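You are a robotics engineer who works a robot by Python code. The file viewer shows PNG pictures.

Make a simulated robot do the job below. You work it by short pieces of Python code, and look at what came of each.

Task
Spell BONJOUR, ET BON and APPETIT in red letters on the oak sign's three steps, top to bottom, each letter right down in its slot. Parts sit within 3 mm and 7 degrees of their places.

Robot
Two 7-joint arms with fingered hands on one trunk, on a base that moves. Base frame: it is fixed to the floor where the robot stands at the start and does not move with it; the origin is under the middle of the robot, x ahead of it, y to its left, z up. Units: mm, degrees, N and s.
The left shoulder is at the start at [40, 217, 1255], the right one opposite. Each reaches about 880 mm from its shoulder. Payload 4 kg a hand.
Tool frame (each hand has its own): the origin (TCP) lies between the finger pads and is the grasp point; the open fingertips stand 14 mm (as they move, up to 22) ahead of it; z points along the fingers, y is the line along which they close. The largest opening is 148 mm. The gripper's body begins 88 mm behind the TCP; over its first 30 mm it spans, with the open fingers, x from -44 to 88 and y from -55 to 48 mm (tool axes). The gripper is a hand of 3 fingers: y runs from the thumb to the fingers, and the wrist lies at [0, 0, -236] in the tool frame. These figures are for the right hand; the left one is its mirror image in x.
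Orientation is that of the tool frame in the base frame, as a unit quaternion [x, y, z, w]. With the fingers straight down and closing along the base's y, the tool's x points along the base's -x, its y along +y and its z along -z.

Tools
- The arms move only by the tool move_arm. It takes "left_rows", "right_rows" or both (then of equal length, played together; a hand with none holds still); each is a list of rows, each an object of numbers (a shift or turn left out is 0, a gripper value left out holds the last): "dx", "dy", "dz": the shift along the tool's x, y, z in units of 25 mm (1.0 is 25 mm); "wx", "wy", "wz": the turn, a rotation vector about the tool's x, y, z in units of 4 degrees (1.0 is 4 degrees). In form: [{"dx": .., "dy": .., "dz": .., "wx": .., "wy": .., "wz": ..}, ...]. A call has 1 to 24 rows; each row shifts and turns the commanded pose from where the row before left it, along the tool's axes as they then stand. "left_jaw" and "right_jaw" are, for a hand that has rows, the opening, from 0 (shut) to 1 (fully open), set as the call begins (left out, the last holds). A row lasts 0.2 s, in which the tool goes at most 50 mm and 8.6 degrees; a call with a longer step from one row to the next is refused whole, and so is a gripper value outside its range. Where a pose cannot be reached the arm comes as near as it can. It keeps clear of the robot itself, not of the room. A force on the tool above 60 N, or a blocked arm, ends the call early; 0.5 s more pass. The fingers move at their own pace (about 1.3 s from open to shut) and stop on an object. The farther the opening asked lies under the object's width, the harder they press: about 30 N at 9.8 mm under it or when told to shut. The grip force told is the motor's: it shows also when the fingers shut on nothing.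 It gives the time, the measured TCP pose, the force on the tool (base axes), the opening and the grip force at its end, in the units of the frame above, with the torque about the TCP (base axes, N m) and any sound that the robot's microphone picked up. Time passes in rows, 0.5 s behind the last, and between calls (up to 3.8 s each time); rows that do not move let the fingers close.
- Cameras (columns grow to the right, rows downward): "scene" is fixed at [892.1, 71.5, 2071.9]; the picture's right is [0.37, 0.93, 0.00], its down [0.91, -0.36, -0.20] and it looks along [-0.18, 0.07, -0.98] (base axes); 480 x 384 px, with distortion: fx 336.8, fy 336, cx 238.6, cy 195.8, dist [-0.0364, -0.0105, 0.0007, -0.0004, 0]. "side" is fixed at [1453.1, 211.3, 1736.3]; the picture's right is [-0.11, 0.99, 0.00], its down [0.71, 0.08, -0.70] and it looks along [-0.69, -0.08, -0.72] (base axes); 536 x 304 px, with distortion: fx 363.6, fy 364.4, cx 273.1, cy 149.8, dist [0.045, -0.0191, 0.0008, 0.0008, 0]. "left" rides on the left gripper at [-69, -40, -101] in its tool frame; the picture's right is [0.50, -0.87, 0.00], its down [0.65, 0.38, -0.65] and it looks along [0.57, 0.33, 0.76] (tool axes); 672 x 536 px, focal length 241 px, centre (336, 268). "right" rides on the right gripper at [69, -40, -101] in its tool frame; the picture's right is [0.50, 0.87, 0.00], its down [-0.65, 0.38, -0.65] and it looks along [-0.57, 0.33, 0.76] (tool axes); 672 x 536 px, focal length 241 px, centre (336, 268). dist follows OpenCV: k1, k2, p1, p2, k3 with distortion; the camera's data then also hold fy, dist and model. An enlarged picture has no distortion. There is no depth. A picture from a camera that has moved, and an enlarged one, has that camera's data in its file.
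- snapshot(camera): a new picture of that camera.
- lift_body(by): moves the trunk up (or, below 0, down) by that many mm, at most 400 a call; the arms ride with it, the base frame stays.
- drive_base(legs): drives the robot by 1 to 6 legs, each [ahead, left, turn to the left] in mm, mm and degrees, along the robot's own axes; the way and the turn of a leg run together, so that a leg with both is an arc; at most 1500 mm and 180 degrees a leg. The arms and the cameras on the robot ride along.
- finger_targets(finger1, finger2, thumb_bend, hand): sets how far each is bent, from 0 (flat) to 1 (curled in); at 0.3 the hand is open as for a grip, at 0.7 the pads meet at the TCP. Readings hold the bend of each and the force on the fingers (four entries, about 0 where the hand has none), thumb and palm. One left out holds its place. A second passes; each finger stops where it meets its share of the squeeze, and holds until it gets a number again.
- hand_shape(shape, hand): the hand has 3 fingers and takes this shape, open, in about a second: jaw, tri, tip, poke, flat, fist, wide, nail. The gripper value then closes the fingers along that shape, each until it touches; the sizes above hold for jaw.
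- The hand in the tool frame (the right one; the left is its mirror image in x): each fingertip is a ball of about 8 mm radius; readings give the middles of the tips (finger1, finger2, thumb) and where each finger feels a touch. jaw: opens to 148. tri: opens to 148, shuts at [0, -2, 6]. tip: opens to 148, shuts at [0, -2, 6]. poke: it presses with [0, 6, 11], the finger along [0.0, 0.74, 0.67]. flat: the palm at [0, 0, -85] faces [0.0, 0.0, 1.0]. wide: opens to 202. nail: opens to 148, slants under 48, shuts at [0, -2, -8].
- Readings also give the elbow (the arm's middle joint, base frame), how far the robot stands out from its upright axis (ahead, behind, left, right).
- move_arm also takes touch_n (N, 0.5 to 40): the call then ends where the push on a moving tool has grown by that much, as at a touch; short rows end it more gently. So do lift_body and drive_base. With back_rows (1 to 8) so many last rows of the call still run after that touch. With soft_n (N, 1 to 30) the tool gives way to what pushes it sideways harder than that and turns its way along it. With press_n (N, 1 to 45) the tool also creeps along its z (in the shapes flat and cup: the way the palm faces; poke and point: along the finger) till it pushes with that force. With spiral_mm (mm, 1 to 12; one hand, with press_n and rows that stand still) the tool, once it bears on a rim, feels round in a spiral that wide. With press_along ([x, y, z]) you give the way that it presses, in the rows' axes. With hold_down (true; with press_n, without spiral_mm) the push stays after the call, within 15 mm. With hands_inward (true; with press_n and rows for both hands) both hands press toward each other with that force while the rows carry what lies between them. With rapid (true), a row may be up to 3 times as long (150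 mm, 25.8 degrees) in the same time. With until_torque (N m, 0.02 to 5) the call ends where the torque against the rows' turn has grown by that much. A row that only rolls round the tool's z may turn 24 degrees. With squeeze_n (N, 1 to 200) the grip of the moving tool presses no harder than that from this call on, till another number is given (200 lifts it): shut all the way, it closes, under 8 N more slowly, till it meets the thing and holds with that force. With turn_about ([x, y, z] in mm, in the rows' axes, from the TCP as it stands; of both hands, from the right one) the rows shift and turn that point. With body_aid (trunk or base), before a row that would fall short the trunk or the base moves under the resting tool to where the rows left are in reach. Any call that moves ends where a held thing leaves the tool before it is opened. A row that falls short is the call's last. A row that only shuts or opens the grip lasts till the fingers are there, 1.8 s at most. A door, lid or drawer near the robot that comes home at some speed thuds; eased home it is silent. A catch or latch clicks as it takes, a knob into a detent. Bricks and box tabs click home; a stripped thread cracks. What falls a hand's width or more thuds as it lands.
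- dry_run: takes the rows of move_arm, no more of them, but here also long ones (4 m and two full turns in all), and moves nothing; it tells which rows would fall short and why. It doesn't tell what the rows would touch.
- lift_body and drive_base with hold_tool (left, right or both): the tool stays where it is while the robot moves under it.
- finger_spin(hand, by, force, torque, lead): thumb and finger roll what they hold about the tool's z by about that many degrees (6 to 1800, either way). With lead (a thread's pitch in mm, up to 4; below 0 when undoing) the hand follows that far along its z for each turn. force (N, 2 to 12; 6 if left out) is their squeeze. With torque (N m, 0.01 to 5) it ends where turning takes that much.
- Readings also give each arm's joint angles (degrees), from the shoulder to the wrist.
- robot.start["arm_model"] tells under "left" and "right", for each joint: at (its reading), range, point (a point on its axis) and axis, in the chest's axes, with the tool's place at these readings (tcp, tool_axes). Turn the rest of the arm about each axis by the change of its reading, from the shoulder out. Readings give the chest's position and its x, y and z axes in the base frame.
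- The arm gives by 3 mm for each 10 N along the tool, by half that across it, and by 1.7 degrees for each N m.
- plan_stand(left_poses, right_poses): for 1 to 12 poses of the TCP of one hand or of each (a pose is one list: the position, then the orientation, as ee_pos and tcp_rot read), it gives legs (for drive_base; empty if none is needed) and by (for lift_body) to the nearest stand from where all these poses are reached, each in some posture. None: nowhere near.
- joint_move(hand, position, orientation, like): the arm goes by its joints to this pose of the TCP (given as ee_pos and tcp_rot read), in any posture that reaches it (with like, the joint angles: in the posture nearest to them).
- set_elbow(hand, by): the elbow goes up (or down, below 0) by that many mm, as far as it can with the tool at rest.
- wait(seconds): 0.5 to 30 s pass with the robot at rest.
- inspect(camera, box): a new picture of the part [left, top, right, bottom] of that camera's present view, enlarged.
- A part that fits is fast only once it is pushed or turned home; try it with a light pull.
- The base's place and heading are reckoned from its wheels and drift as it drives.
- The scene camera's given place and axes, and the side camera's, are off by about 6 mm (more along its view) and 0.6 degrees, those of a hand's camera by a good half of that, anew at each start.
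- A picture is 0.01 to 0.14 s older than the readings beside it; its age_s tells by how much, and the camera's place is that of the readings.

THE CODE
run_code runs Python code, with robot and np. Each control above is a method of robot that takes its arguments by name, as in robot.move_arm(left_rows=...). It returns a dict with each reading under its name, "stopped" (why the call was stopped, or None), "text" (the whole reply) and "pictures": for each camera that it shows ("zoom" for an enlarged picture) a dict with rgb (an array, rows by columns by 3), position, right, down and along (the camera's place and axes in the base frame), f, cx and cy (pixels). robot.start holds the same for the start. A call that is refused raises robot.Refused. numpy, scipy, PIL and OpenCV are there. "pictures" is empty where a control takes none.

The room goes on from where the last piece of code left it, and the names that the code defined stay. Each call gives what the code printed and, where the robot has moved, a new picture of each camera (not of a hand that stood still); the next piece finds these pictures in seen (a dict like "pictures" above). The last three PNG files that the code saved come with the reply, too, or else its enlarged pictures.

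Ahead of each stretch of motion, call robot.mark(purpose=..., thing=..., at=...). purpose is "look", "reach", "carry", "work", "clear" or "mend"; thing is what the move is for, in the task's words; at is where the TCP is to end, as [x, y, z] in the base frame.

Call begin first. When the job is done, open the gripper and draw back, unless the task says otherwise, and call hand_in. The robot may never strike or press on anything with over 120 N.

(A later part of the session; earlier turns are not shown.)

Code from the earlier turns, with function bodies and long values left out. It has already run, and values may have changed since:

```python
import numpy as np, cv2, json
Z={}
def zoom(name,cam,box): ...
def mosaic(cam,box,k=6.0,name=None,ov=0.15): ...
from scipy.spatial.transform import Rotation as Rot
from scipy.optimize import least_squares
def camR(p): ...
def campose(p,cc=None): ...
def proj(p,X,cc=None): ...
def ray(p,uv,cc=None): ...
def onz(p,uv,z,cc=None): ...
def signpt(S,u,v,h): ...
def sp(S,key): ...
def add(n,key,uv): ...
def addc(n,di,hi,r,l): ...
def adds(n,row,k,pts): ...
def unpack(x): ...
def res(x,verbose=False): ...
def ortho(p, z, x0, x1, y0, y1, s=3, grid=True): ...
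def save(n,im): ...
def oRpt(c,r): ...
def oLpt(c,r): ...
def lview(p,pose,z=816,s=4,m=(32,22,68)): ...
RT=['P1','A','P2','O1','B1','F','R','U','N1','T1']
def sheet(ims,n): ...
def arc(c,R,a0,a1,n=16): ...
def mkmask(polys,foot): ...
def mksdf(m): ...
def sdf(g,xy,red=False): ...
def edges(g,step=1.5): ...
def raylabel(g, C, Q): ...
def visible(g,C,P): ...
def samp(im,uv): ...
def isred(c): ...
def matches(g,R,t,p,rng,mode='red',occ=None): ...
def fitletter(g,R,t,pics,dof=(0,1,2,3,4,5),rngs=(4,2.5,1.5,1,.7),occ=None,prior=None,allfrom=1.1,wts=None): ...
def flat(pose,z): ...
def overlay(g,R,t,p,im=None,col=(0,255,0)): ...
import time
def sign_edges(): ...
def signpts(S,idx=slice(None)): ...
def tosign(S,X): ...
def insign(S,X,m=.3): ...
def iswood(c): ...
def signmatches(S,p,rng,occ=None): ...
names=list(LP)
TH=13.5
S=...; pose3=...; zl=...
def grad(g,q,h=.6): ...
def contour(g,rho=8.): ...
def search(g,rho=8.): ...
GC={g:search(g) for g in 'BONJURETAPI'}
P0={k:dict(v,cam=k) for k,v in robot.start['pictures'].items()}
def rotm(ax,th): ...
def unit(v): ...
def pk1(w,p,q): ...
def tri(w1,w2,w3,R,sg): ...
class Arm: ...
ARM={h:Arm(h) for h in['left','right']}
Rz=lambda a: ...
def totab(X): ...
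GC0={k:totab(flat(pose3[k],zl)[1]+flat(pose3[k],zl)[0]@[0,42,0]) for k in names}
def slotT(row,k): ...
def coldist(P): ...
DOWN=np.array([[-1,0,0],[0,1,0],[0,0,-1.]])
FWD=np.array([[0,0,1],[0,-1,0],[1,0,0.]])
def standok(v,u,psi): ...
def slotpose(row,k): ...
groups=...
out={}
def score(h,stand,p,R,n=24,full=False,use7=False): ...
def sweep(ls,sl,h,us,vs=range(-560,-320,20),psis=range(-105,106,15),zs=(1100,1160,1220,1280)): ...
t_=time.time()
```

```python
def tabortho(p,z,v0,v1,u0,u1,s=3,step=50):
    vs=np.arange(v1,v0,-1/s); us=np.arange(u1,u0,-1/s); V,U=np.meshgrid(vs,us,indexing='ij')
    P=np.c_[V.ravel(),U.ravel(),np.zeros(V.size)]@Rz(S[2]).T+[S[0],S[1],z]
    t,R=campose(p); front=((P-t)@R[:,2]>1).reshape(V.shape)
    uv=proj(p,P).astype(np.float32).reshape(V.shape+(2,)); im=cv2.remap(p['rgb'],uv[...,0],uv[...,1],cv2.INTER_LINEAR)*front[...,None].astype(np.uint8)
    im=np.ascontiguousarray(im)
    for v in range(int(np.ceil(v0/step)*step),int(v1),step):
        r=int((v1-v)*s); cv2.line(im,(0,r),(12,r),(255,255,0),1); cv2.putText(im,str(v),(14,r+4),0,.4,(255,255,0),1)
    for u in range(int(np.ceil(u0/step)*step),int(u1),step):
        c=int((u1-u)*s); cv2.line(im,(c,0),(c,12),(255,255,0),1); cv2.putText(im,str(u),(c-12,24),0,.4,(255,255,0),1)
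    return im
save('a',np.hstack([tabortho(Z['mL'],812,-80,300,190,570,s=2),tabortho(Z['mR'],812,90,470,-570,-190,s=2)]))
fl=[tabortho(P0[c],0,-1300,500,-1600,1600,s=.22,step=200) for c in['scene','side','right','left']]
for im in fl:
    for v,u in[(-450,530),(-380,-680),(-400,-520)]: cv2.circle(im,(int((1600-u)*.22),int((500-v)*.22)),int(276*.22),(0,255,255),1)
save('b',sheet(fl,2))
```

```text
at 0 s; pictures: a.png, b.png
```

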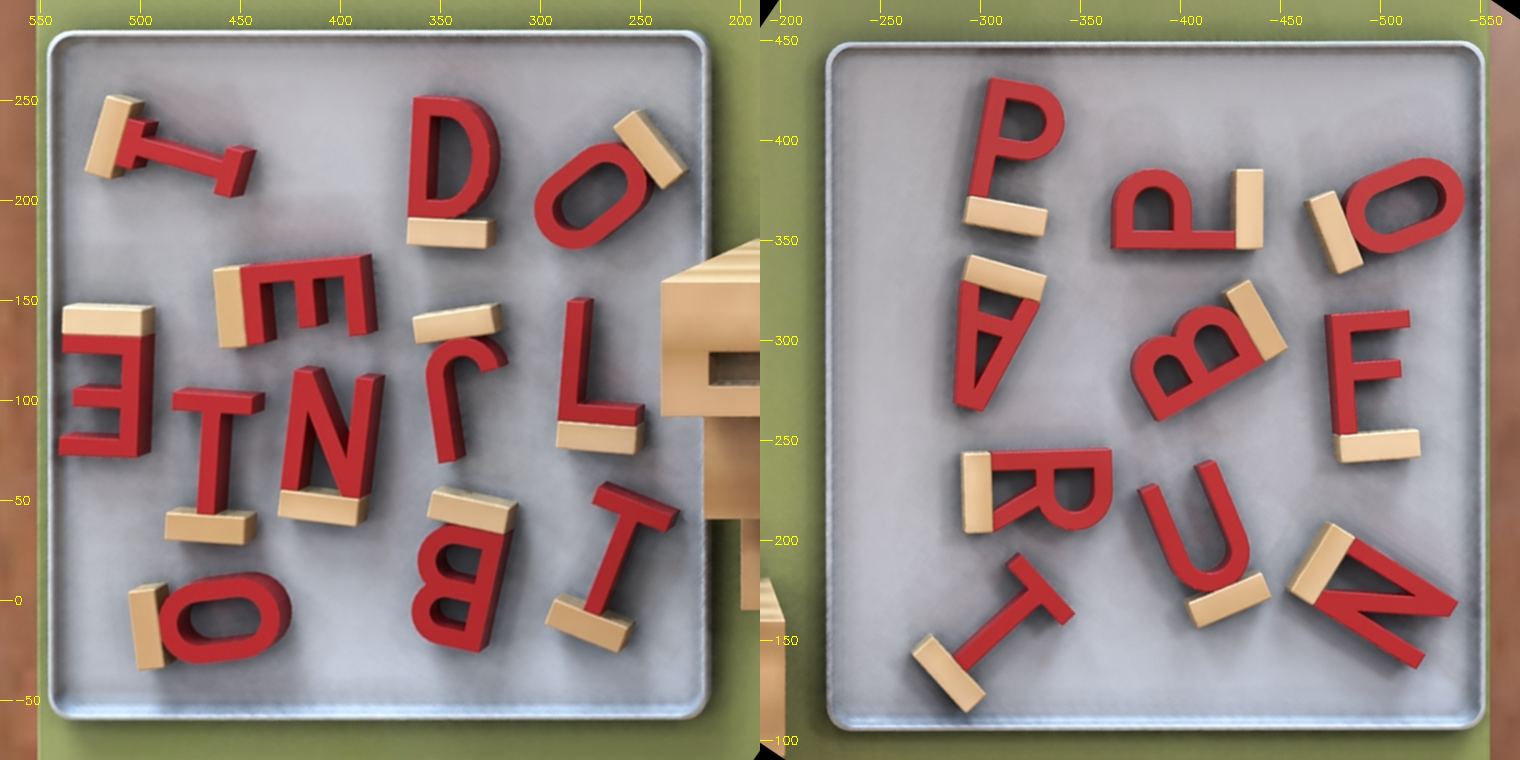

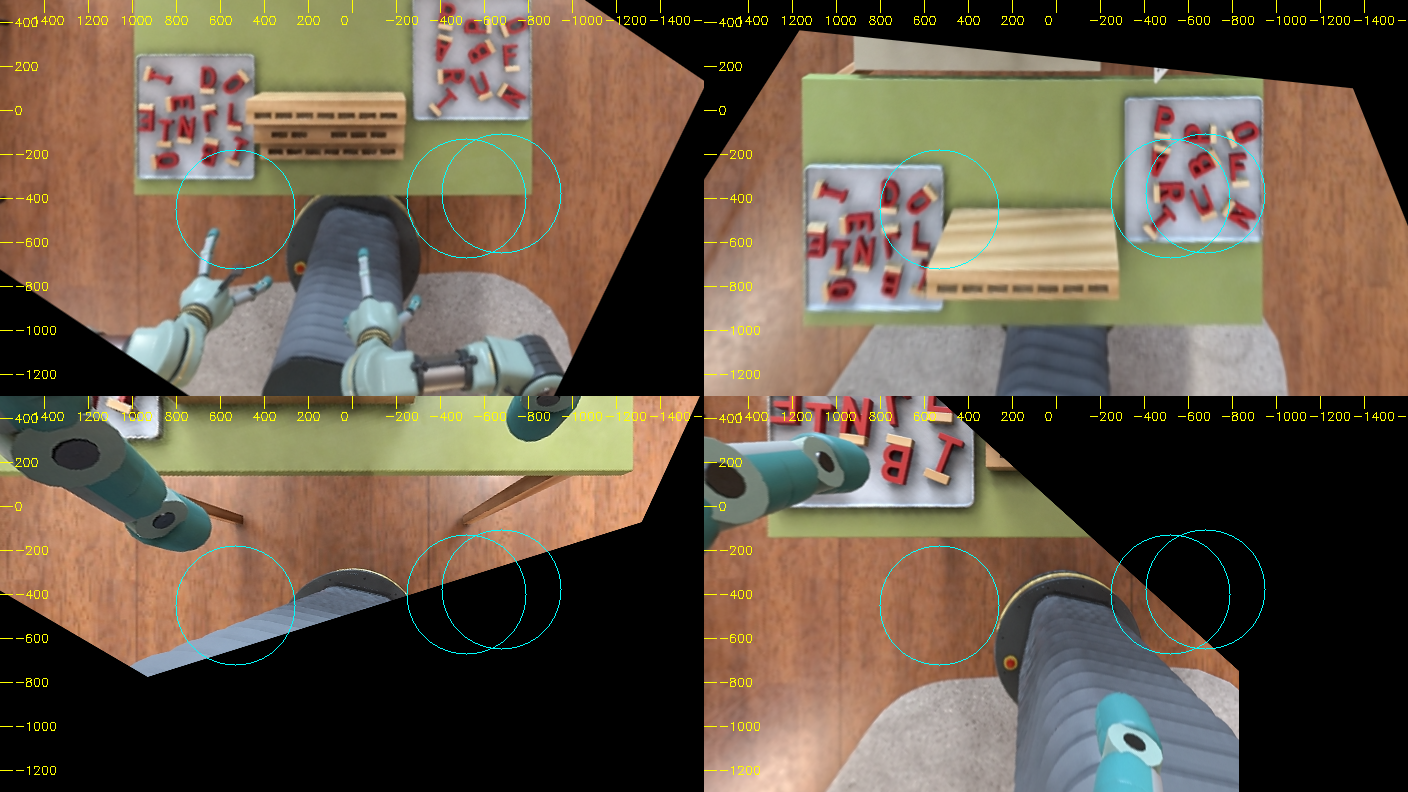

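```python
ORDER=[('B2',2,3),('N2',2,1),('J',2,0),('O3',2,2),('R',2,-3),('U',2,-2),('O1',2,-1),('B1',1,-.5),('N1',1,-2.5),
('E1',1,2.5),('T2',1,1.5),('O2',1,-1.5),('T3',0,-3),('I',0,-2),('E2',0,0),('T1',0,-1),('A',0,3),('P2',0,1),('P1',0,2)]
def l2w(ps,q): a=np.radians(ps[2]); return ps[:2]+q@np.array([[np.cos(a),np.sin(a)],[-np.sin(a),np.cos(a)]])
def w2l(ps,w): a=np.radians(ps[2]); return (w-ps[:2])@np.array([[np.cos(a),np.sin(a)],[-np.sin(a),np.cos(a)]]).T
def trayclear(k,T,others,op=2.5):
    e=unit(T-T.mean(-2,keepdims=True)); W=l2w(pose3[k],T+e*op); c=np.full(W.shape[:-1],50.)
    for o in others: c=np.minimum(c,sdf(o[0],w2l(pose3[o],W)))
    q=tosign(S,np.concatenate([W,np.zeros(W.shape[:-1]+(1,))],-1)); u,v=q[...,0],q[...,1]
    b=(-548,-227,110,445) if k in RT else (221,542,-55,281)
    return np.minimum(c,np.minimum(np.minimum(u-b[0],b[1]-u),np.minimum(v-b[2],b[3]-v)))-8
def signclear(T,row,kk,placed,op=2.):
    e=unit(T-T.mean(-2,keepdims=True)); c=np.full(T.shape[:-1],50.)
    for o,r,k2 in placed:
        if r!=row or abs(k2-kk)>1.1: continue
        for dy,o_ in[(0,op),(5,0),(10,0),(17,0)]: c=np.minimum(c,sdf(o[0],T+e*o_+[(k2-kk)*51,dy],red=True))
    return np.minimum(c-8,T[...,1]+e[...,1]*op-8+4)
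def rank(i,n=5,ORDER=ORDER):
    k,row,kk=ORDER[i]; placed=ORDER[:i]; others=[o for o in names if o!=k and o not in[p[0] for p in placed]]
    T,r,ang,op=GC[k[0]]; tc=trayclear(k,T,others); sc=signclear(T,row,kk,placed)
    val=np.minimum(np.minimum(tc.min(1),sc.min(1)),4)-np.maximum(ang.max(1)-25,0)/12; ch=[]
    for j in np.argsort(-val):
        if all(np.linalg.norm(T[j]-T[m],axis=1).max()>5 for m in ch): ch.append(j)
        if len(ch)>=n: break
    print(k)
    for j in ch: print('   ',T[j].round(1).tolist(),'r %.1f'%r[j],ang[j].round(),'op %.1f'%op[j],'tray',tc[j].round(1),'sign',sc[j].round(1))
def armpit(): 
    T=np.array([[[0,68],[-14.4,43],[14.4,43.]]]); return T,np.array([16.6]),np.array([[0,30,30.]]),np.array([1.2])
GC['T']=tuple(np.concatenate([a,b]) for a,b in zip(GC['T'],armpit()))
for i in range(len(ORDER)): rank(i,4)
```

```text
], [1.1, 49.6], [25.9, 43.8]] r 14.7 [ 9. 17. 43.] op 1.7 tray [42.  32.9 41.9] sign [42.  22.2 38.4]
    [[7.9, 67.9], [1.1, 43.2], [25.9, 49.8]] r 14.8 [ 7. 45. 15.] op 1.7 tray [40.5 35.2 42. ] sign [31.6 22.7 41.9]
    [[23.5, 65.7], [1.1, 50.0], [25.9, 38.5]] r 15.8 [19.  5. 55.] op 1.3 tray [42.  32.6 39.3] sign [42.  22.1 32.9]
O3
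    [[3.9, 67.6], [-20.0, 59.5], [-1.0, 42.9]] r 14.6 [30. 29.  4.] op 2.1 tray [37.  11.  28.5] sign [19.4  8.  23.4]
    [[9.6, 66.4], [-15.5, 63.2], [-0.2, 43.1]] r 14.6 [30. 30.  3.] op 2.1 tray [30.9 17.3 28.7] sign [13.3 14.1 23. ]
    [[-8.9, 66.4], [0.5, 43.1], [16.0, 62.9]] r 14.5 [33.  4. 31.] op 2.0 tray [25.  28.8 23.7] sign [21.9 22.5  5.6]
    [[-1.4, 68.0], [-23.2, 55.4], [-1.4, 42.8]] r 14.6 [30. 31.  1.] op 2.1 tray [34.9  5.5 28.5] sign [24.9  3.  23.4]
R
    [[22.6, 57.3], [3.1, 41.4], [26.6, 32.5]] r 14.5 [30.  3. 29.] op 2.0 tray [13.7 25.5  6.7] sign [42.  37.1 27. ]
    [[14.9, 64.1], [2.8, 42.1], [27.9, 42.6]] r 14.5 [31.  1. 30.] op 1.9 tray [ 4.  25.6 13.6] sign [42.  37.1 37.7]
    [[25.3, 52.7], [3.1, 41.0], [24.4, 27.6]] r 14.5 [32.  2. 31.] op 2.0 tray [19.3 25.3  4.5] sign [42.  37.1 21.9]
    [[27.7, 45.9], [3.1, 40.6], [20.0, 22.0]] r 14.5 [32.  5. 33.] op 1.7 tray [18.6 25.   4.2] sign [42.  37.2 16. ]
U
    [[-15.4, 68.1], [-27.9, 46.8], [-3.1, 46.6]] r 14.3 [ 0. 30. 30.] op 2.0 tray [16.9 41.9 35.3] sign [39.5 41.8 24.4]
    [[-20.6, 68.1], [-27.9, 43.8], [-3.1, 49.6]] r 14.7 [ 9. 43. 17.] op 1.7 tray [21.3 41.9 31.8] sign [42.  38.4 24.2]
    [[-9.9, 67.9], [-27.9, 49.8], [-3.1, 43.2]] r 14.8 [ 7. 15. 45.] op 1.7 tray [13.4 41.9 39.2] sign [33.6 42.  24.7]
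    [[-25.5, 65.7], [-27.9, 38.5], [-3.1, 50.0]] r 15.8 [19. 55.  5.] op 1.3 tray [27.1 40.4 30.9] sign [42.  32.9 24.1]
O1
    [[-10.2, 66.1], [-26.9, 47.1], [-2.1, 42.1]] r 14.6 [34. 35.  5.] op 2.0 tray [-3.8 24.1 18.8] sign [16.6 -3.8 22.9]
    [[-16.5, 62.4], [-27.9, 40.0], [-2.8, 41.4]] r 14.5 [34. 33.  1.] op 2.0 tray [ 2.1 31.5 19.1] sign [ 9.  -4.5 22.2]
    [[-27.4, 45.2], [-27.8, 17.1], [-3.2, 30.9]] r 16.2 [51. 52.  1.] op 1.5 tray [22.8 38.  28. ] sign [-3.4 -3.6 21.8]
    [[-20.6, 58.7], [-27.9, 34.4], [-3.1, 40.2]] r 14.7 [34. 43.  8.] op 1.7 tray [ 7.3 36.9 19.9] sign [ 4.  -4.3 21.9]
B1
    [[12.5, 65.0], [-27.9, 25.2], [26.8, 10.1]] r 32.7 [13. 15. 25.] op 2.3 tray [40.6 41.9 10.8] sign [42.  20.7  4.7]
    [[4.3, 67.7], [-27.9, 21.9], [27.9, 16.9]] r 32.3 [ 3. 25. 30.] op 2.1 tray [42.  41.  13.1] sign [42.  17.  11.7]
    [[-0.9, 68.0], [-27.9, 19.2], [27.9, 20.2]] r 32.2 [ 1. 31. 34.] op 2.0 tray [42.  38.4 14.8] sign [42.  14.2 15.3]
    [[-6.3, 68.0], [-27.9, 16.6], [27.4, 23.6]] r 32.2 [ 7. 37. 36.] op 1.9 tray [42.  35.9 16.9] sign [42.  11.4 18.9]
N1
    [[7.1, 67.2], [-27.9, 23.0], [27.9, 14.8]] r 32.5 [37. 22. 38.] op 1.8 tray [ 8.5 28.9 34.5] sign [42.  18.3  9.5]
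    [[12.3, 67.9], [-27.9, 26.8], [27.9, 12.5]] r 33.2 [14. 16. 44.] op 1.7 tray [10.8 25.4 35.9] sign [42.  22.2  7.1]
    [[17.5, 67.9], [-27.9, 29.8], [27.9, 9.5]] r 34.2 [20. 10. 50.] op 1.5 tray [13.8 22.7 37.8] sign [42.  25.4  4. ]
    [[-4.5, 64.9], [-27.9, 14.0], [27.9, 19.2]] r 32.3 [57. 35. 25.] op 1.7 tray [ 3.9 29.3 31.6] sign [42.   8.8 14.4]
E1
    [[8.0, 68.0], [-27.9, 33.9], [19.6, 19.9]] r 28.6 [16. 14.  1.] op 1.2 tray [26.3 34.5 21.6] sign [42.  29.4 14.4]
    [[0.8, 67.9], [-27.9, 27.5], [21.5, 22.9]] r 28.6 [ 5. 25. 16.] op 2.1 tray [19.3 29.2 22.2] sign [42.  22.7 17.7]
    [[-4.2, 67.9], [-27.9, 24.1], [21.9, 25.5]] r 28.7 [ 2. 32. 27.] op 2.0 tray [14.8 26.7 23.9] sign [42.  19.1 20.5]
    [[-9.4, 67.9], [-27.9, 21.1], [21.9, 28.5]] r 29.0 [ 8. 38. 22.] op 1.8 tray [10.6 24.6 26.3] sign [42.  15.9 23.8]
T2
    [[0.0, 68.0], [-14.4, 43.0], [14.4, 43.0]] r 16.6 [ 0. 30. 30.] op 1.2 tray [28.9 11.6 42. ] sign [24.6  8.6 37.4]
    [[-7.0, 68.1], [-12.4, 29.4], [23.9, 44.1]] r 22.6 [22. 52. 53.] op 1.4 tray [20.9 13.9 42. ] sign [17.3 11.2 39.9]
    [[-12.6, 68.0], [-12.4, 23.4], [26.1, 45.9]] r 25.7 [30. 60. 40.] op 1.1 tray [15.  14.7 42. ] sign [11.9 13.4 41.9]
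    [[4.1, 68.0], [-22.0, 43.4], [12.4, 33.1]] r 20.7 [17. 62. 47.] op 1.3 tray [33.7  3.8 42. ] sign [29.   1.  27.7]
O2
    [[3.9, 67.6], [-20.0, 59.5], [-1.0, 42.9]] r 14.6 [30. 29.  4.] op 2.1 tray [ 9.2  7.6 35.4] sign [19.4  8.  23.4]
    [[9.6, 66.4], [-15.5, 63.2], [-0.2, 43.1]] r 14.6 [30. 30.  3.] op 2.1 tray [ 6.5  8.9 35.2] sign [13.3 14.1 23. ]
    [[-8.9, 66.4], [0.5, 43.1], [16.0, 62.9]] r 14.5 [33.  4. 31.] op 2.0 tray [14.7 35.1  6.3] sign [21.9 22.5  5.6]
    [[-1.4, 68.0], [-23.2, 55.4], [-1.4, 42.8]] r 14.6 [30. 31.  1.] op 2.1 tray [12.4  8.3 35.3] sign [24.9  3.  23.4]
T3
    [[0.0, 68.0], [-14.4, 43.0], [14.4, 43.0]] r 16.6 [ 0. 30. 30.] op 1.2 tray [ 6.  27.7 13.7] sign [42. 38. 38.]
    [[7.0, 68.1], [-23.9, 44.1], [12.4, 29.4]] r 22.6 [22. 53. 52.] op 1.4 tray [11.2 23.  21.4] sign [42.  39.9 23.8]
    [[12.6, 68.0], [-26.1, 45.9], [12.4, 23.4]] r 25.7 [30. 40. 60.] op 1.1 tray [ 5.8 20.3 24. ] sign [42.  41.9 17.6]
    [[-4.5, 68.0], [-12.4, 32.4], [22.4, 43.4]] r 21.0 [18. 48. 60.] op 1.5 tray [ 3.5 39.2  5.6] sign [42.  26.9 38.9]
I
    [[0.5, 68.1], [-12.4, 42.6], [16.1, 44.2]] r 16.5 [ 3. 29. 32.] op 2.0 tray [42.  40.9 42. ] sign [24.3 35.4  6.9]
    [[1.2, 68.1], [-16.9, 44.8], [12.4, 40.8]] r 17.0 [ 8. 30. 38.] op 1.9 tray [42.  37.1 42. ] sign [23.2 39.9 10.6]
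    [[-4.4, 67.9], [-12.4, 37.4], [18.0, 45.8]] r 18.2 [15. 45. 27.] op 1.6 tray [42.  39.6 42. ] sign [29.3 32.   4.5]
    [[6.7, 68.1], [-18.8, 46.9], [12.4, 35.5]] r 19.1 [20. 21. 50.] op 1.5 tray [42.  35.9 42. ] sign [17.7 41.8 10.6]
E2
    [[8.0, 68.0], [-27.9, 33.9], [19.6, 19.9]] r 28.6 [16. 14.  1.] op 1.2 tray [ 5.1 42.  -5.7] sign [42.  29.4 14.4]
    [[2.6, 68.1], [-27.9, 29.0], [21.2, 22.1]] r 28.6 [ 8. 22. 13.] op 2.2 tray [10.8 42.  -7.7] sign [42.  24.2 16.9]
    [[-2.6, 68.1], [-27.9, 25.2], [21.9, 24.8]] r 28.7 [ 1. 29. 25.] op 2.1 tray [16.3 42.  -8.6] sign [42.  20.3 19.7]
    [[-7.8, 68.1], [-27.9, 22.2], [21.9, 27.8]] r 28.9 [ 6. 36. 24.] op 1.9 tray [21.8 42.  -8.9] sign [42.  17.1 22.9]
T1
    [[0.0, 68.0], [-14.4, 43.0], [14.4, 43.0]] r 16.6 [ 0. 30. 30.] op 1.2 tray [41.9 42.  36.1] sign [24.6  8.6 16.6]
    [[-7.0, 68.1], [-12.4, 29.4], [23.9, 44.1]] r 22.6 [22. 52. 53.] op 1.4 tray [41.9 41.9 30.3] sign [17.3 11.2  7. ]
    [[-12.6, 68.0], [-12.4, 23.4], [26.1, 45.9]] r 25.7 [30. 60. 40.] op 1.1 tray [41.9 41.9 30. ] sign [11.9 13.4  4. ]
    [[4.1, 68.0], [-22.0, 43.4], [12.4, 33.1]] r 20.7 [17. 62. 47.] op 1.3 tray [42.  42.  30.9] sign [27.8  1.  18.6]
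A
    [[-0.5, 68.0], [-22.0, 29.8], [21.9, 30.2]] r 25.3 [ 1. 42. 42.] op 1.8 tray [42. 42. 42.] sign [42.  24.7 25.3]
    [[4.6, 67.9], [-21.4, 32.4], [22.4, 27.6]] r 25.4 [ 6. 35. 48.] op 1.6 tray [42. 42. 42.] sign [42.  27.6 22.4]
    [[-6.3, 68.0], [-22.6, 26.8], [21.2, 33.2]] r 25.6 [ 8. 50. 34.] op 1.6 tray [42. 42. 42.] sign [42.  21.5 28.5]
    [[9.7, 67.7], [-21.0, 34.6], [23.0, 24.6]] r 26.1 [ 3. 29. 54.] op 1.4 tray [42. 42. 42.] sign [42.  30.  19.3]
P2
    [[16.4, 63.4], [-27.9, 44.8], [10.4, 15.8]] r 27.7 [5. 7. 4.] op 2.4 tray [19.5 42.  42. ] sign [ 6.3 41.   9.9]
    [[-9.3, 68.1], [-27.9, 50.4], [-3.2, 43.1]] r 14.8 [16. 14. 13.] op 1.6 tray [15.7 40.5 42. ] sign [33.  42.  24.9]
    [[12.1, 65.8], [-27.9, 39.5], [14.9, 18.0]] r 27.6 [1. 3. 3.] op 2.4 tray [20.1 42.  42. ] sign [11.5 35.4  7. ]
    [[7.2, 67.3], [-27.9, 34.2], [18.2, 20.4]] r 27.8 [ 2. 13.  2.] op 2.3 tray [16.9 42.  42. ] sign [17.  29.8  3.4]
P1
    [[18.7, 61.4], [-27.9, 48.5], [6.6, 14.6]] r 27.9 [ 5. 14.  5.] op 2.3 tray [ 9.5 14.2 42. ] sign [3.3 3.1 8.7]
    [[15.3, 63.8], [-27.9, 43.2], [11.5, 16.1]] r 27.6 [3. 5. 3.] op 2.4 tray [ 6.2 19.8 42. ] sign [ 7.5  1.9 10.3]
    [[10.5, 66.1], [-27.9, 37.6], [16.0, 18.6]] r 27.6 [5. 7. 5.] op 2.4 tray [ 2.8 25.8 42. ] sign [13.2  0.7  5.8]
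    [[21.1, 59.3], [-27.9, 53.8], [1.4, 14.1]] r 28.4 [ 7. 24.  6.] op 2.2 tray [12.4  8.7 42. ] sign [0.3 4.3 8.1]
at 0 s; pictures: none, as the robot has not moved
```

```python
for i in range(3): rank(i,5)
for stn in[(-450,530,20,1200),(-440,500,25,1220),(-470,520,25,1180)]:
    print(stn)
    for l in['B2','N2','J','O3','E1','T2','O2','T3','I','E2']:
        r=score('right',stn,GC0[l]-[0,0,6],DOWN,n=72,full=True); print(' ',l,round(r[0],1),None if r[1] is None else (r[1].round(),np.round(r[2:])))
    for s in[(2,3),(2,0),(1,2.5),(1,-1.5),(0,0),(0,-3)]:
        r=score('right',stn,slotpose(*s),FWD,n=72,full=True); print(' ',s,round(r[0],1),None if r[1] is None else (r[1].round(),np.round(r[2:])))
```

```text
B2
    [[12.5, 65.0], [-27.9, 25.2], [26.8, 10.1]] r 32.7 [13. 15. 25.] op 2.3 tray [21.6 12.5 16.8] sign [42.  20.7  4.7]
    [[4.3, 67.7], [-27.9, 21.9], [27.9, 16.9]] r 32.3 [ 3. 25. 30.] op 2.1 tray [17.1 13.3 15.5] sign [42.  17.  11.7]
    [[-0.9, 68.0], [-27.9, 19.2], [27.9, 20.2]] r 32.2 [ 1. 31. 34.] op 2.0 tray [15.6 14.2 16.2] sign [42.  14.2 15.3]
    [[-6.3, 68.0], [-27.9, 16.6], [27.4, 23.6]] r 32.2 [ 7. 37. 36.] op 1.9 tray [14.4 15.5 17.9] sign [42.  11.4 18.9]
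    [[-11.4, 67.9], [-27.9, 14.8], [26.4, 27.0]] r 32.1 [13. 43. 35.] op 1.7 tray [13.5 16.6 20.4] sign [42.   9.4 22.4]
N2
    [[-7.1, 67.2], [-27.9, 14.8], [27.9, 23.0]] r 32.5 [37. 38. 22.] op 1.8 tray [ 5.  14.7 17.8] sign [42.   9.5 18.3]
    [[-12.3, 67.9], [-27.9, 12.5], [27.9, 26.8]] r 33.2 [14. 44. 16.] op 1.7 tray [ 3.  14.7 16.7] sign [42.   7.1 22.2]
    [[4.9, 65.1], [-27.9, 19.6], [27.9, 14.0]] r 32.4 [56. 24. 36.] op 1.6 tray [ 3.8 10.5 20.7] sign [42.  14.8  8.8]
    [[14.3, 67.9], [-27.9, 27.9], [27.9, 11.4]] r 33.6 [16. 14. 46.] op 1.6 tray [ 3.   3.3 22.2] sign [42.  23.4  5.9]
    [[-1.3, 58.9], [-27.9, 9.9], [27.9, 11.4]] r 32.2 [62. 32. 28.] op 1.1 tray [11.2 14.3 21.5] sign [42.   4.8  6.4]
J
    [[13.4, 68.1], [1.1, 46.6], [25.9, 46.8]] r 14.3 [ 0. 30. 30.] op 2.0 tray [42.  33.9 42. ] sign [37.5 22.4 41.8]
    [[18.6, 68.1], [1.1, 49.6], [25.9, 43.8]] r 14.7 [ 9. 17. 43.] op 1.7 tray [42.  32.9 41.9] sign [42.  22.2 38.4]
    [[7.9, 67.9], [1.1, 43.2], [25.9, 49.8]] r 14.8 [ 7. 45. 15.] op 1.7 tray [40.5 35.2 42. ] sign [31.6 22.7 41.9]
    [[23.5, 65.7], [1.1, 50.0], [25.9, 38.5]] r 15.8 [19.  5. 55.] op 1.3 tray [42.  32.6 39.3] sign [42.  22.1 32.9]
    [[3.3, 65.7], [1.1, 38.4], [25.9, 50.1]] r 15.8 [20. 55.  5.] op 1.3 tray [35.2 36.7 42. ] sign [26.3 23.  41.9]
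(-450, 530, 20, 1200)
  B2 28.2 (array([  46.,   64.,  -67.,  122.,   98., -102.,   17.]), array([ 28., 178., 165., 132.]))
  N2 41.2 (array([  80.,   51., -104.,   99.,  103.,  -82.,    4.]), array([ 43., 170., 165., 103.]))
  J 32.5 (array([  33.,   50.,  -35.,  101.,  103., -126.,    5.]), array([ 38., 144., 128.,  81.]))
  O3 30.9 (array([  61.,   50.,  -83.,  119.,   99., -103.,   31.]), array([ 31., 152., 165., 118.]))
  E1 39.7 (array([  82.,   46., -107.,   84.,  109.,  -79.,   -8.]), array([ 40., 164., 165.,  99.]))
  T2 45.5 (array([ 76.,  44., -99.,  98., 103., -87.,  12.]), array([ 48., 155., 165., 114.]))
  O2 22.2 (array([  90.,    0.,  125.,   70.,  -85.,  -68., -118.]), array([ 22.,  98., 165.,  58.]))
  T3 27.5 (array([  26.,   70.,  -41.,  112.,  100., -102.,   -4.]), array([ 38., 187., 165.,  69.]))
  I 38.5 (array([  68.,   30.,  -73.,   56.,  102., -101.,  -14.]), array([ 38., 117., 165., 125.]))
  E2 47.7 (array([ 77.,  36., -99.,  92., 105., -88.,  14.]), array([ 48., 140., 165., 124.]))
  (2, 3) 25.4 (array([-33.,  43.,  28., 125., -11., -32., 165.]), array([ 25., 135., 122., 174.]))
  (2, 0) 44.3 (array([ 32., 103., -93., 102., -48., -73., -80.]), array([ 44., 205., 122., 174.]))
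  (1, 2.5) 27.3 (array([-38.,  28.,  34., 120., -19., -12., 155.]), array([ 28.,  96.,  68., 234.]))
  (1, -1.5) 27.3 (array([-29.,  32.,  61.,  84., 132., -38.,  20.]), array([ 32., 111.,  68., 234.]))
  (0, 0) 25.1 (array([-32.,  17.,  56.,  94., 137., -35.,   6.]), array([ 27.,  69.,  63., 294.]))
  (0, -3) 25.1 (array([-19.,  34.,  78.,  54., 138., -73.,  13.]), array([ 26., 118.,  63., 294.]))
(-440, 500, 25, 1220)
  B2 25.3 (array([ 42.,  66., -68., 125.,  92., -98.,  22.]), array([ 25., 179., 165., 116.]))
  N2 37.7 (array([  77.,   54., -105.,  102.,   99.,  -79.,   10.]), array([ 42., 174., 165.,  94.]))
  J 30.8 (array([  23.,   49.,  -26.,  105.,  100., -128.,   10.]), array([ 36., 141., 123.,  77.]))
  O3 29.3 (array([  58.,   51.,  -85.,  121.,   94., -101.,   37.]), array([ 29., 152., 165.,  92.]))
  E1 36.9 (array([  80.,   50., -108.,   88.,  105.,  -76.,   -2.]), array([ 39., 168., 165.,  92.]))
  T2 41.0 (array([  43.,   40.,  -52.,  100.,   99., -122.,   23.]), array([ 42., 119., 139., 103.]))
  O2 22.4 (array([  89.,    0.,  125.,   78.,  -79.,  -66., -123.]), array([ 22.,  98., 165.,  58.]))
  T3 27.5 (array([ 14.,  72., -35., 117.,  95., -98.,   1.]), array([ 33., 189., 165.,  69.]))
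  I 44.7 (array([ 75.,  36., -97.,  63., 110., -84., -12.]), array([ 45., 137., 165., 117.]))
  E2 44.5 (array([  75.,   38., -100.,   94.,  101.,  -86.,   19.]), array([ 47., 141., 165., 111.]))
  (2, 3) 22.2 (array([-38.,  35.,  31., 128., -17., -33., 167.]), array([ 22., 117., 122., 174.]))
  (2, 0) 43.8 (array([  9., 103., -86., 106., -34., -95., -70.]), array([ 44., 205., 122., 174.]))
  (1, 2.5) 27.3 (array([  14.,   88.,  -93.,  122.,  -24., -117.,  -86.]), array([ 28., 205.,  68., 231.]))
  (1, -1.5) 27.3 (array([-34.,  25.,  64.,  88., 137., -36.,  14.]), array([ 27.,  93.,  68., 234.]))
  (0, 0) 25.1 (array([  13.,   82., -115.,   96.,  -14., -135.,  -47.]), array([ 29., 202.,  63., 250.]))
  (0, -3) 25.1 (array([-21.,  27.,  86.,  58., 137., -75.,  14.]), array([ 27.,  99.,  63., 294.]))
(-470, 520, 25, 1180)
  B2 27.2 (array([  40.,   68.,  -57.,  123.,  102., -105.,   18.]), array([ 27., 186., 165., 131.]))
  N2 40.4 (array([  43.,   50.,  -45.,   99.,  106., -124.,   14.]), array([ 40., 146., 133., 101.]))
  J 32.3 (array([  30.,   53.,  -27.,  102.,  107., -130.,    8.]), array([ 34., 152., 114.,  81.]))
  O3 29.9 (array([  60.,   55.,  -78.,  120.,  102., -106.,   33.]), array([ 30., 163., 165., 115.]))
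  E1 38.7 (array([  84.,   52., -106.,   84.,  111.,  -82.,   -8.]), array([ 41., 171., 165.,  97.]))
  T2 44.2 (array([ 77.,  49., -97.,  98., 106., -90.,  13.]), array([ 50., 167., 165., 111.]))
  O2 23.0 (array([  59.,    3.,   65.,   71.,   -6., -127.,  -82.]), array([ 26.,  59., 127.,  58.]))
  T3 27.5 (array([  14.,   72.,  -25.,  113.,  104., -106.,   -2.]), array([ 37., 191., 165.,  69.]))
  I 39.2 (array([  68.,   35.,  -71.,   57.,  104., -104.,  -13.]), array([ 39., 130., 165., 122.]))
  E2 47.6 (array([ 78.,  41., -97.,  92., 107., -90.,  15.]), array([ 50., 152., 165., 119.]))
  (2, 3) 23.7 (array([-39.,  44.,  35., 126.,  -9., -36., 169.]), array([ 24., 140., 122., 174.]))
  (2, 0) 42.3 (array([-24.,  32.,  63., 103.,  85., -35.,  67.]), array([ 42., 112., 107., 174.]))
  (1, 2.5) 27.3 (array([-38.,  23.,  42., 123.,  12., -15., 125.]), array([ 27.,  84.,  68., 234.]))
  (1, -1.5) 27.3 (array([-34.,  31.,  65.,  86., 132., -34.,  22.]), array([ 32., 111.,  68., 234.]))
  (0, 0) 25.1 (array([-35.,  16.,  61.,  98., 133., -33.,  11.]), array([ 31.,  65.,  63., 294.]))
  (0, -3) 25.1 (array([-23.,  32.,  84.,  58., 136., -70.,  17.]), array([ 28., 113.,  63., 294.]))
at 0 s; pictures: none, as the robot has not moved
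```

```python
print(tosign(S,onz(P0['scene'],[(385,32),(425,10),(459,125)],0)).round())
from scipy.interpolate import BSpline
GR={'B':[[6,67.5],[-28,22.6],[27.8,15.9]],'N':[[-14,68],[-28,11.6],[28,27.7]],'N1':[[14.3,68],[-28,27.9],[28,11.4]],'J':[[13.5,68],[1,46.4],[26,46.4]],
'O':[[0,43],[-12.3,65.1],[12.3,65.1]],'R':[[6.9,67.3],[-28,33.9],[18.5,20.5]],'U':[[-15.5,68],[-28,46.4],[-3,46.4]],'E':[[0.8,68],[-28,27.5],[21.5,22.9]],
'T':[[0,68],[-14.4,43],[14.4,43]],'I':[[0,68],[-13.8,43.2],[13.8,43.2]],'A':[[0,68],[-22,30],[22,30]],'P':[[17,62.6],[-28,46],[9,15.3]]}
def gr(k): return np.array(GR.get(k,GR[k[0]]),float)
def toolinletter(T,i,depth):
    # tool pose in the letter frame with the thumb on tip i; depth = z of the TCP in the letter frame
    c=T.mean(0); a=np.arctan2(*(T-c).T[::-1]); a0=a[i]+np.angle(np.exp(3j*(a-a[i])).mean())/3
    y=-np.array([np.cos(a0),np.sin(a0),0]); z=np.array([0,0,-1.]); return np.array([c[0],c[1],depth]),np.array([np.cross(y,z),y,z]).T
CAMT={'right':np.array([69,-40,-101.]),'left':np.array([-69,-40,-101.])}
UPR=np.array([[0,0,-1],[-1,0,0],[0,1,0.]])  # letter axes in the table frame when it stands
def camang(h,R): c=R@CAMT[h]; return np.degrees(np.arctan2(c[0],c[1]))
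def bs(pts,s):
    pts=np.array(pts,float); n=len(pts); k=min(3,n-1); return BSpline(np.r_[[0]*k,np.linspace(0,1,n-k+1),[1]*k],pts,k)(s)
def sstep(x): x=np.clip(x,0,1); return .5*x+.5*x*x*(3-2*x)
def mkpath(pts,Ra,Rb,wind=0,win=(.15,.9),rwin=None,n=81):
    s=np.linspace(0,1,n); P=bs(pts,s); ax=np.cross(Ra[:,2],Rb[:,2]); an=np.arctan2(np.linalg.norm(ax),Ra[:,2]@Rb[:,2]); ax=ax/max(1e-9,np.linalg.norm(ax))
    M=(rotm(ax,an)@Ra).T@Rb; roll=np.arctan2(M[1,0],M[0,0])+2*np.pi*wind; rwin=rwin or win
    R=rotm(ax,an*sstep((s-win[0])/(win[1]-win[0])))@Ra@rotm(np.array([0,0,1.]),roll*sstep((s-rwin[0])/(rwin[1]-rwin[0])))
    return P,R,np.degrees(roll)
def cands(h,stand,p,R,n=48):
    c=np.array([stand[0],stand[1],stand[3]]); Rs=Rz(stand[2]); pc=Rs.T@(p-c); A=ARM[h]; Q,E,W=A.ik(pc,Rs.T@R,n)
    if len(Q)==0: return Q,np.zeros(0),E
    jm=np.minimum(Q-A.lim[:,0],A.lim[:,1]-Q); jm[:,3]=np.minimum(150-Q[:,3],Q[:,3]-15); jm=jm.min(1)
    ts=np.linspace(0,1,5)[None,:,None]; F=E[:,None]*(1-ts)+W*ts; U=A.sh+(E[:,None]-A.sh)*(.5+.5*ts); Hn=W+(pc-W)*ts[0]
    cm=np.minimum(np.minimum(coldist(F).min(1)-65,coldist(U).min(1)-60),coldist(Hn).min()-60)
    Fw=np.concatenate([F,U],1)@Rs.T+c
    tm=(np.hypot(np.maximum(-110-Fw[...,0],0),np.maximum(Fw[...,2]-815,0))-65).min(1)
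    sm=(np.linalg.norm(np.maximum(np.abs(Fw-[141,0,900])-[7,173,120],0),axis=-1)-65).min(1)
    return Q,np.minimum(np.minimum(jm,cm/2.5),np.minimum(tm,sm)/2),E@Rs.T+c
def dp(h,stand,P,R,q0=None,step=5,n=48):
    cost=None;H=[]
    for p,r in zip(P[::step],R[::step]):
        Q,m,E=cands(h,stand,p,r,n)
        if len(Q)==0: return None
        pen=np.maximum(28-m,0)**2*1.0
        if cost is None: cost=pen+(0 if q0 is None else 3*((Q-q0)**2).sum(1)); bp=None
        else:
            D=((Q[:,None]-H[-1][0][None])**2*[1,1,1,1,.6,.6,.3]).sum(2)+cost[None]; bp=D.argmin(1); cost=D.min(1)+pen
        H.append((Q,m,bp,E))
    i=cost.argmin(); c=cost[i]; qs=[];ms=[];es=[]
    for Q,m,bp,E in H[::-1]:
        qs.append(Q[i]);ms.append(m[i]);es.append(E[i])
        if bp is not None: i=bp[i]
    qs=np.array(qs[::-1]); return dict(cost=c,q=qs,m=min(ms),jump=np.abs(np.diff(qs,axis=0)).max(),E=np.array(es[::-1]))
def lettab(k): ps=pose3[k]; return Rz(ps[2]-S[2]),totab(np.array([ps[0],ps[1],zl]))
def slottab(row,kk): return UPR,slotT(row,kk)+[-TH/2,0,0]
def carrypts(pa,pb,row):
    zt=max(pb[2]+15,960); sg=np.sign(pa[1])
    return [pa,pa+[0,0,50],np.array([pa[0],pa[1],pa[2]+120]),np.array([min(pa[0],pb[0]-60)*.6+pa[0]*.4,sg*max(abs(pa[1])*.85,290),zt+20]),np.array([pb[0]-85,(sg*260+pb[1])/2,pb[2]+45]),pb+[-50,0,14],pb]
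def options(h,stand,k,row,kk,verbose=True):
    o=[]
    for i in range(3):
        pt,Rt=toolinletter(gr(k),i,7); ca=camang(h,Rt)
        if abs(ca)>100: continue
        Ra,ta=lettab(k); Rb,tb=slottab(row,kk); pa=ta+Ra@pt; pb=tb+Rb@pt+[0,0,20]
        for w in(-1,0,1):
            P,R,roll=mkpath(carrypts(pa,pb,row),Ra@Rt,Rb@Rt,w)
            if abs(roll)>250: continue
            d=dp(h,stand,P,R)
            if d: o.append((d['cost'],i,w,ca,roll,d))
    o.sort(key=lambda x:x[0])
    if verbose:
        for c,i,w,ca,roll,d in o[:2]: print(k,'i',i,'w',w,'cam %d roll %d cost %d m %.0f jump %.0f'%(ca,roll,c,d['m'],d['jump']),d['q'][0].round(),d['q'][-1].round())
    return o
t_=time.time()
for k,row,kk in ORDER:
    if k not in RT: options('right',(-460,540,20,1190),k,row,kk)
print(time.time()-t_)
```

```text
[[1598. -410. -801.]
 [1945. -390. -801.]
 [1567.  400. -801.]]
0.8997848033905029
at 0 s; pictures: none, as the robot has not moved
```

```python
k,row,kk='B2',2,3
for i in range(3):
    pt,Rt=toolinletter(gr(k),i,7); print(camang('right',Rt))
Ra,ta=lettab(k); Rb,tb=slottab(row,kk); pa=ta+Ra@pt; pb=tb+Rb@pt+[0,0,20]
P,R,roll=mkpath(carrypts(pa,pb,row),Ra@Rt,Rb@Rt,0); print(roll)
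for p,r in zip(P[::5],R[::5]): 
    Q,m,E=cands('right',(-460,540,20,1190),p,r); print(p,p-236*r[:,2],r[:,2],len(Q))
```

```text
66.92472939715731
-53.075270602842686
-173.0752706028427
167.76602622758335
[  3.55 345.72 822.49] [   3.55  345.72 1058.49] [ 0.  0. -1.] 34
[  3.55 345.58 857.42] [   3.55  345.58 1093.42] [ 0.  0. -1.] 35
[  3.55 344.64 888.17] [   3.55  344.64 1124.17] [ 0.  0. -1.] 37
[  3.55 342.07 916.18] [  -7.05  342.07 1151.94] [ 0.04  0.   -1.  ] 37
[  3.55 337.08 942.91] [ -30.05  337.08 1176.5 ] [ 0.14  0.   -0.99] 35
[  3.65 329.01 969.29] [ -58.11  329.01 1197.06] [ 0.26  0.   -0.97] 37
[  4.36 317.95 994.26] [ -88.69  317.95 1211.14] [ 0.39  0.   -0.92] 0
[   6.27  304.13 1016.26] [-118.85  304.13 1216.36] [ 0.53  0.   -0.85] 0
[  10.    287.78 1033.74] [-145.61  287.78 1211.16] [ 0.66  0.   -0.75] 0
[  15.98  269.23 1045.48] [-166.42  269.23 1195.24] [ 0.77  0.   -0.63] 0
[  24.    249.08 1051.78] [-179.95  249.08 1170.54] [ 0.86  0.   -0.5 ] 0
[  33.65  227.99 1053.26] [-185.87  227.99 1139.91] [ 0.93  0.   -0.37] 0
[  44.55  206.64 1050.57] [-184.75  206.64 1106.38] [ 0.97  0.   -0.24] 0
[  56.85  186.   1044.41] [-177.42  186.   1072.95] [ 0.99  0.   -0.12] 0
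[  72.85  168.23 1035.75] [-163.05  168.23 1042.53] [ 1.    0.   -0.03] 80
[  95.37  155.76 1025.6 ] [-140.63  155.76 1025.6 ] [ 1.  0. -0.] 88
[ 127.25  151.07 1014.99] [-108.75  151.07 1014.99] [ 1.  0. -0.] 78
at 0 s; pictures: none, as the robot has not moved
```

```python
def carrypts(pa,pb,row):
    zt=max(pb[2]-15,905); sg=np.sign(pa[1]); vf=pb[0]-55
    return [pa,pa+[0,0,45],np.array([pa[0],pa[1],pa[2]+95]),np.array([min(pa[0],vf)*.6+pa[0]*.4,sg*max(abs(pa[1])*.85,300),zt+15]),np.array([vf-15,sg*max(sg*(sg*300+pb[1])/2,100),pb[2]+25]),pb+[-45,0,8],pb]
def pathsets(h,items):
    o=[]
    for k,row,kk in items:
        i=min(range(3),key=lambda i:abs(camang(h,toolinletter(gr(k),i,7)[1]))); pt,Rt=toolinletter(gr(k),i,7)
        Ra,ta=lettab(k); Rb,tb=slottab(row,kk); P,R,roll=mkpath(carrypts(ta+Ra@pt,tb+Rb@pt+[0,0,20],row),Ra@Rt,Rb@Rt,0)
        P=np.vstack([P,P[-1]-[0,0,20]]);R=np.concatenate([R,R[-1:]]); o.append((P,R,P-236*R[:,:,2]))
    return o
def sweep2(h,items,us,vs,psis,zs):
    ps=pathsets(h,items); W=np.vstack([p[2] for p in ps]); cand=[]
    for v in vs:
      for u in us:
        for psi in psis:
          if not standok(v,u,psi): continue
          for z in zs:
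            sh=np.array([v,u,z])+Rz(psi)@ARM[h].sh; d=np.linalg.norm(W-sh,axis=1)
            if d.max()<636 and d.min()>300:
                cm=coldist((W-[v,u,z])@Rz(psi)).min()-65
                if cm>25: cand.append((min((d.min()-269)/3,(646-d.max())/1.2,cm/2.5),(v,u,psi,z)))
    cand.sort(reverse=True); return cand,ps
def evalstand(h,stn,items):
    o=[options(h,stn,*it,verbose=False) for it in items]
    if any(len(x)==0 for x in o): return None
    return min(x[0][5]['m'] for x in o),sum(x[0][0] for x in o),max(x[0][5]['jump'] for x in o)
LI=[o for o in ORDER if o[0] not in RT]; RI1=ORDER[4:9]; RI2=ORDER[15:]
t_=time.time()
for nm,items in[('L1',LI[:4]),('L2',LI[4:])]:
  for h in ARM:
    cand,ps=sweep2(h,items,range(-200,801,40),range(-660,-320,20),range(-75,61,15),(1080,1140,1200,1260,1320)); print(nm,h,len(cand),[(round(c[0]),c[1]) for c in cand[:10]])
for nm,items in[('R1',RI1),('R2',RI2)]:
  for h in ARM:
    cand,ps=sweep2(h,items,range(-840,100,40),range(-660,-320,20),range(-90,106,15),(1020,1080,1140,1200,1260,1320)); print(nm,h,len(cand),[(round(c[0]),c[1]) for c in cand[:10]])
print(time.time()-t_)
```

```text
L1 left 635 [(31, (-540, 200, 0, 1080)), (31, (-600, 200, -15, 1080)), (31, (-600, 240, -15, 1080)), (31, (-480, 200, 15, 1080)), (30, (-520, 240, 0, 1080)), (30, (-580, 240, -15, 1080)), (30, (-640, 240, -30, 1080)), (30, (-460, 240, 15, 1080)), (29, (-640, 280, -30, 1080)), (29, (-660, 320, -45, 1080))]
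L1 right 707 [(32, (-540, 640, 0, 1080)), (32, (-600, 640, 15, 1080)), (32, (-420, 640, -30, 1080)), (32, (-640, 600, 30, 1080)), (31, (-480, 640, -15, 1080)), (31, (-600, 600, 15, 1080)), (31, (-460, 680, -15, 1080)), (30, (-520, 680, 0, 1080)), (30, (-440, 600, -30, 1080)), (30, (-580, 640, 15, 1080))]
L2 left 0 []
L2 right 0 []
R1 left 1 [(11, (-440, -720, -60, 1020))]
R1 right 3 [(11, (-460, -680, 90, 1020)), (11, (-420, -520, 45, 1020)), (10, (-400, -520, 45, 1020))]
R2 left 0 []
R2 right 0 []
17.24163842201233
at 0 s; pictures: none, as the robot has not moved
```

```python
PLACED=[]
def boxd(P,c,hs): 
    d=np.abs(P-c)-hs; return np.linalg.norm(np.maximum(d,0),axis=-1)+np.minimum(d.max(-1),0)
def envd(P,placed):
    z0=S[3]; d=boxd(P,np.array([190,0,z0-10]),np.array([300,555,10]))
    d=np.minimum(d,boxd(P,np.array([113,381.5,z0]),np.array([172,165,15]))); d=np.minimum(d,boxd(P,np.array([277.5,-387.5,z0]),np.array([172,165,15])))
    for r in range(3): d=np.minimum(d,boxd(P,np.array([(60*r+180)/2,0,z0]),np.array([(180-60*r)/2,195,S[8+r]])))
    for k,r,kk in placed: d=np.minimum(d,boxd(P,slotT(r,kk)+[0,0,30],np.array([7.5,20.5,30])))
    return d
FD=np.array([[np.cos(np.radians(a)),np.sin(np.radians(a)),0] for a in(30,150,270)])
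def spheres(h,r,held=None):
    P=[];Rr=[]
    for e in FD:
        for rr,z,rad in[(r,10,10),(r,-10,11),((r+50)/2,-28,11),(max(50,r*.9),-45,12),(45,-70,12)]: P.append(e*rr+[0,0,z]);Rr.append(rad)
    for z,rad in[(-112,52),(-150,48),(-195,62),(-236,72)]: P.append([0,0,z]);Rr.append(rad)
    P.append(CAMT[h]*[1.08,1.08,1.05]);Rr.append(22)
    if held is not None:
        pt,Rt=held
        for x in(-14,14):
            for y in(-8,23,54): P.append(Rt.T@(np.array([x,y,-TH/2])-pt));Rr.append(8)
    return np.array(P),np.array(Rr)
NS=49; SS=np.linspace(0,1,NS); BB=bs(np.eye(9),SS); BF=bs(np.eye(9),np.linspace(0,1,241))
def optpath(h,stand,pa,Ra,pb,Rb,d0,d1,wind=0,r=25,held=None,placed=None,L0=(22,50),L1=(18,42)):
    placed=PLACED if placed is None else placed
    ax=np.cross(Ra[:,2],Rb[:,2]); an=np.arctan2(np.linalg.norm(ax),Ra[:,2]@Rb[:,2]); ax=ax/max(1e-9,np.linalg.norm(ax))
    M=(rotm(ax,an)@Ra).T@Rb; roll=np.arctan2(M[1,0],M[0,0])+2*np.pi*wind
    SP,SR=spheres(h,r,held); c=np.array([stand[0],stand[1],stand[3]]); Rs=Rz(stand[2]); sh=c+Rs@ARM[h].sh
    A,B=pa+d0*L0[1],pb+d1*L1[1]
    def build(x,Bm=BB):
        C=np.vstack([pa,pa+d0*L0[0],A,x[:9].reshape(3,3),B,pb+d1*L1[0],pb]); a=np.r_[0,0,0,x[9:12]/200,1,1,1]; b=np.r_[0,0,0,x[12:15]/200,1,1,1]
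        return Bm@C,rotm(ax,an*(Bm@a))@Ra@rotm(np.array([0,0,1.]),roll*(Bm@b)),C,a,b
    da=envd(pa+SP@Ra.T,placed)-SR; db=envd(pb+SP@Rb.T,placed)-SR
    wa,wb=np.linalg.norm(pa-236*Ra[:,2]-sh),np.linalg.norm(pb-236*Rb[:,2]-sh)
    need=np.minimum(28,np.minimum(da[None]+110*SS[:,None],db[None]+60*(1-SS[:,None])**1.3))
    def f(x):
        P,R,C,a,b=build(x); X=P[:,None]+np.einsum('nij,kj->nki',R,SP); W=P-236*R[:,:,2]; d=np.linalg.norm(W-sh,axis=1)
        return np.r_[np.diff(C[1:-1],2,axis=0).ravel()*.25,np.diff(C[2:-2],axis=0).ravel()*.25,np.diff(W[::6],axis=0).ravel()*.25,np.diff(a[2:-2])*60*max(an,.3),np.diff(b[2:-2])*40*max(abs(roll),.5),
          np.maximum(need-(envd(X,placed)-SR),0).ravel()*3,np.maximum(min(335,wa,wb)-d,0)*2,np.maximum(d-max(620,wa,wb),0)*3,np.maximum(110-coldist((W-c)@Rs),0)*2]
    x0=np.r_[np.concatenate([A+(B-A)*t+np.array([-70,0,50])*np.sin(np.pi*t) for t in(.25,.5,.75)]),50,100,150,50,100,150]
    s=least_squares(f,x0,max_nfev=40,diff_step=1e-4); P,R,C,a,b=build(s.x); X=P[:,None]+np.einsum('nij,kj->nki',R,SP); cl=envd(X,placed)-SR
    Pf,Rf=build(s.x,BF)[:2]
    return dict(P=Pf,R=Rf,roll=np.degrees(roll),viol=float((need-cl).max()),clmid=float(cl[12:-12].min()),J=s.cost,len=np.linalg.norm(np.diff(Pf,axis=0),axis=1).sum())
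UP=np.array([0,0,1.]); BACK=unit(np.array([-1,0,.25]))
def options(h,stand,k,row,kk,verbose=True,maxcam=100):
    o=[]; placed=ORDER[:[x[0] for x in ORDER].index(k)]
    for i in range(3):
        pt,Rt=toolinletter(gr(k),i,7); ca=camang(h,Rt)
        if abs(ca)>maxcam: continue
        Ra,ta=lettab(k); Rb,tb=slottab(row,kk); pa=ta+Ra@pt; pb=tb+Rb@pt+[0,0,20]
        r0=mkpath([pa,pb],Ra@Rt,Rb@Rt,0,n=2)[2]
        for w in(-1,0,1):
            if abs(r0+360*w)>270: continue
            pl=optpath(h,stand,pa,Ra@Rt,pb,Rb@Rt,UP,BACK,w,r=np.linalg.norm(gr(k)[0]-pt[:2]),held=(pt,Rt),placed=placed)
            d=dp(h,stand,pl['P'],pl['R'],step=10)
            if d: o.append((d['cost'],i,w,ca,pl,d))
    o.sort(key=lambda x:x[0])
    if verbose:
        if not o: print(k,'none')
        for c,i,w,ca,pl,d in o[:2]: print(k,'i',i,'w',w,'cam %d roll %d len %d viol %.0f cost %d m %.0f jump %.0f'%(ca,pl['roll'],pl['len'],pl['viol'],c,d['m'],d['jump']),d['q'][0].round(),d['q'][-1].round())
    return o
t_=time.time()
for it in LI: options('right',(-480,540,20,1190),*it)
print(time.time()-t_)
```

```text
B2 i 1 w 0 cam -53 roll 167 len 358 viol 1 cost 2649 m 19 jump 10 [  31.   57.  -37.  116.  108. -126.    6.] [ -0.  16.  50. 122.  58. -55.  61.]
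B2 i 0 w -1 cam 66 roll -192 len 363 viol 1 cost 4246 m 19 jump 20 [  31.   57.  -37.  116.  108. -126.  126.] [ -17.   33.   37.  122.   31.  -36. -146.]
N2 i 1 w 0 cam -76 roll -6 len 464 viol 1 cost 4286 m 17 jump 16 [  55.   48.  -60.   94.  106. -115.  148.] [ -2.  24.  60. 108.  76. -56.  25.]
N2 i 0 w 0 cam 43 roll -6 len 464 viol 1 cost 4587 m 16 jump 16 [  49.   45.  -50.   94.  106. -123.  -89.] [ -36.   48.   43.  108.   15.  -14. -146.]
J i 1 w 1 cam -60 roll 188 len 478 viol 1 cost 2553 m 20 jump 14 [  40.   52.  -41.   99.  107. -124.  -33.] [ 19.  26.  78.  97.  86. -86.  33.]
J i 0 w 1 cam 59 roll 188 len 478 viol 1 cost 4158 m 11 jump 11 [100. -11. 132.  99. -81. -57. -54.] [ 136.   60.  130.   97.  -17. -106.   49.]
O3 i 1 w 0 cam 0 roll -82 len 459 viol 1 cost 4494 m 20 jump 20 [  52.   52.  -65.  116.  106. -116.  -40.] [ 26. 103. -74. 118. -33. -70. -72.]
E1 i 0 w 0 cam 65 roll -84 len 405 viol 1 cost 4379 m 19 jump 15 [  51.   37.  -42.   76.  100. -127.   -3.] [ -33.   30.   37.  120.   13.  -16. -138.]
E1 i 1 w 0 cam -54 roll -84 len 405 viol 1 cost 7982 m 18 jump 34 [  55.   40.  -51.   76.  102. -120. -124.] [ -32.   98.  -38.  120.  -26. -101. -112.]
T2 i 0 w 0 cam 59 roll -3 len 488 viol 2 cost 5627 m 12 jump 20 [  54.   39.  -56.   90.  105. -122.  -73.] [ -40.   36.   42.  114.    8.   -9. -134.]
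T2 i 1 w 0 cam -60 roll -3 len 488 viol 2 cost 8645 m 4 jump 13 [103. -19. 142.  90. -95. -51.  40.] [ 141.   73.  138.  114.  -22. -110.  -98.]
O2 i 1 w 0 cam 0 roll 128 len 568 viol 2 cost 3422 m 15 jump 10 [ 90.   1. 120.  65.  55.  74. 108.] [137.  75. 127.  85.  86. 107. 103.]
O2 i 1 w -1 cam 0 roll -231 len 547 viol 2 cost 6770 m 19 jump 33 [  53.   46.  -43.   65.   99. -117.   58.] [  40.  101. -110.   85.  -56.  -79.  -28.]
T3 i 1 w 0 cam -60 roll -21 len 494 viol 1 cost 5425 m 7 jump 15 [-59. 125.  11. 105. 111. -42. 145.] [ -9.  36.  88.  57. 122. -80.  -4.]
T3 i 0 w 0 cam 59 roll -21 len 498 viol 9 cost 5952 m 7 jump 15 [-59. 125.  11. 105. -91.  42.  63.] [ -17.   37.   79.   57.  -86.   70. -109.]
I i 1 w 1 cam -60 roll 253 len 713 viol 2 cost 6157 m 19 jump 23 [  65.   27.  -55.   48.   95. -111. -123.] [  2.  27.  95.  74. 110. -91.   8.]
I i 0 w 1 cam 59 roll 253 len 713 viol 2 cost 8772 m 2 jump 24 [  65.   27.  -55.   48.   95. -111.   -3.] [ -7.  27.  87.  74. 116. -78. 123.]
E2 i 1 w 0 cam -54 roll 178 len 589 viol 1 cost 4670 m 19 jump 16 [  53.   30.  -52.   86.  104. -129.   -4.] [-15.  14.  72.  96. 112. -57.   8.]
E2 i 0 w -1 cam 65 roll -181 len 588 viol 1 cost 9039 m 13 jump 32 [  58.   33.  -60.   86.  104. -121.  114.] [  44.   92. -130.   96.  -37. -106.   33.]
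36.022446393966675
at 0 s; pictures: none, as the robot has not moved
```

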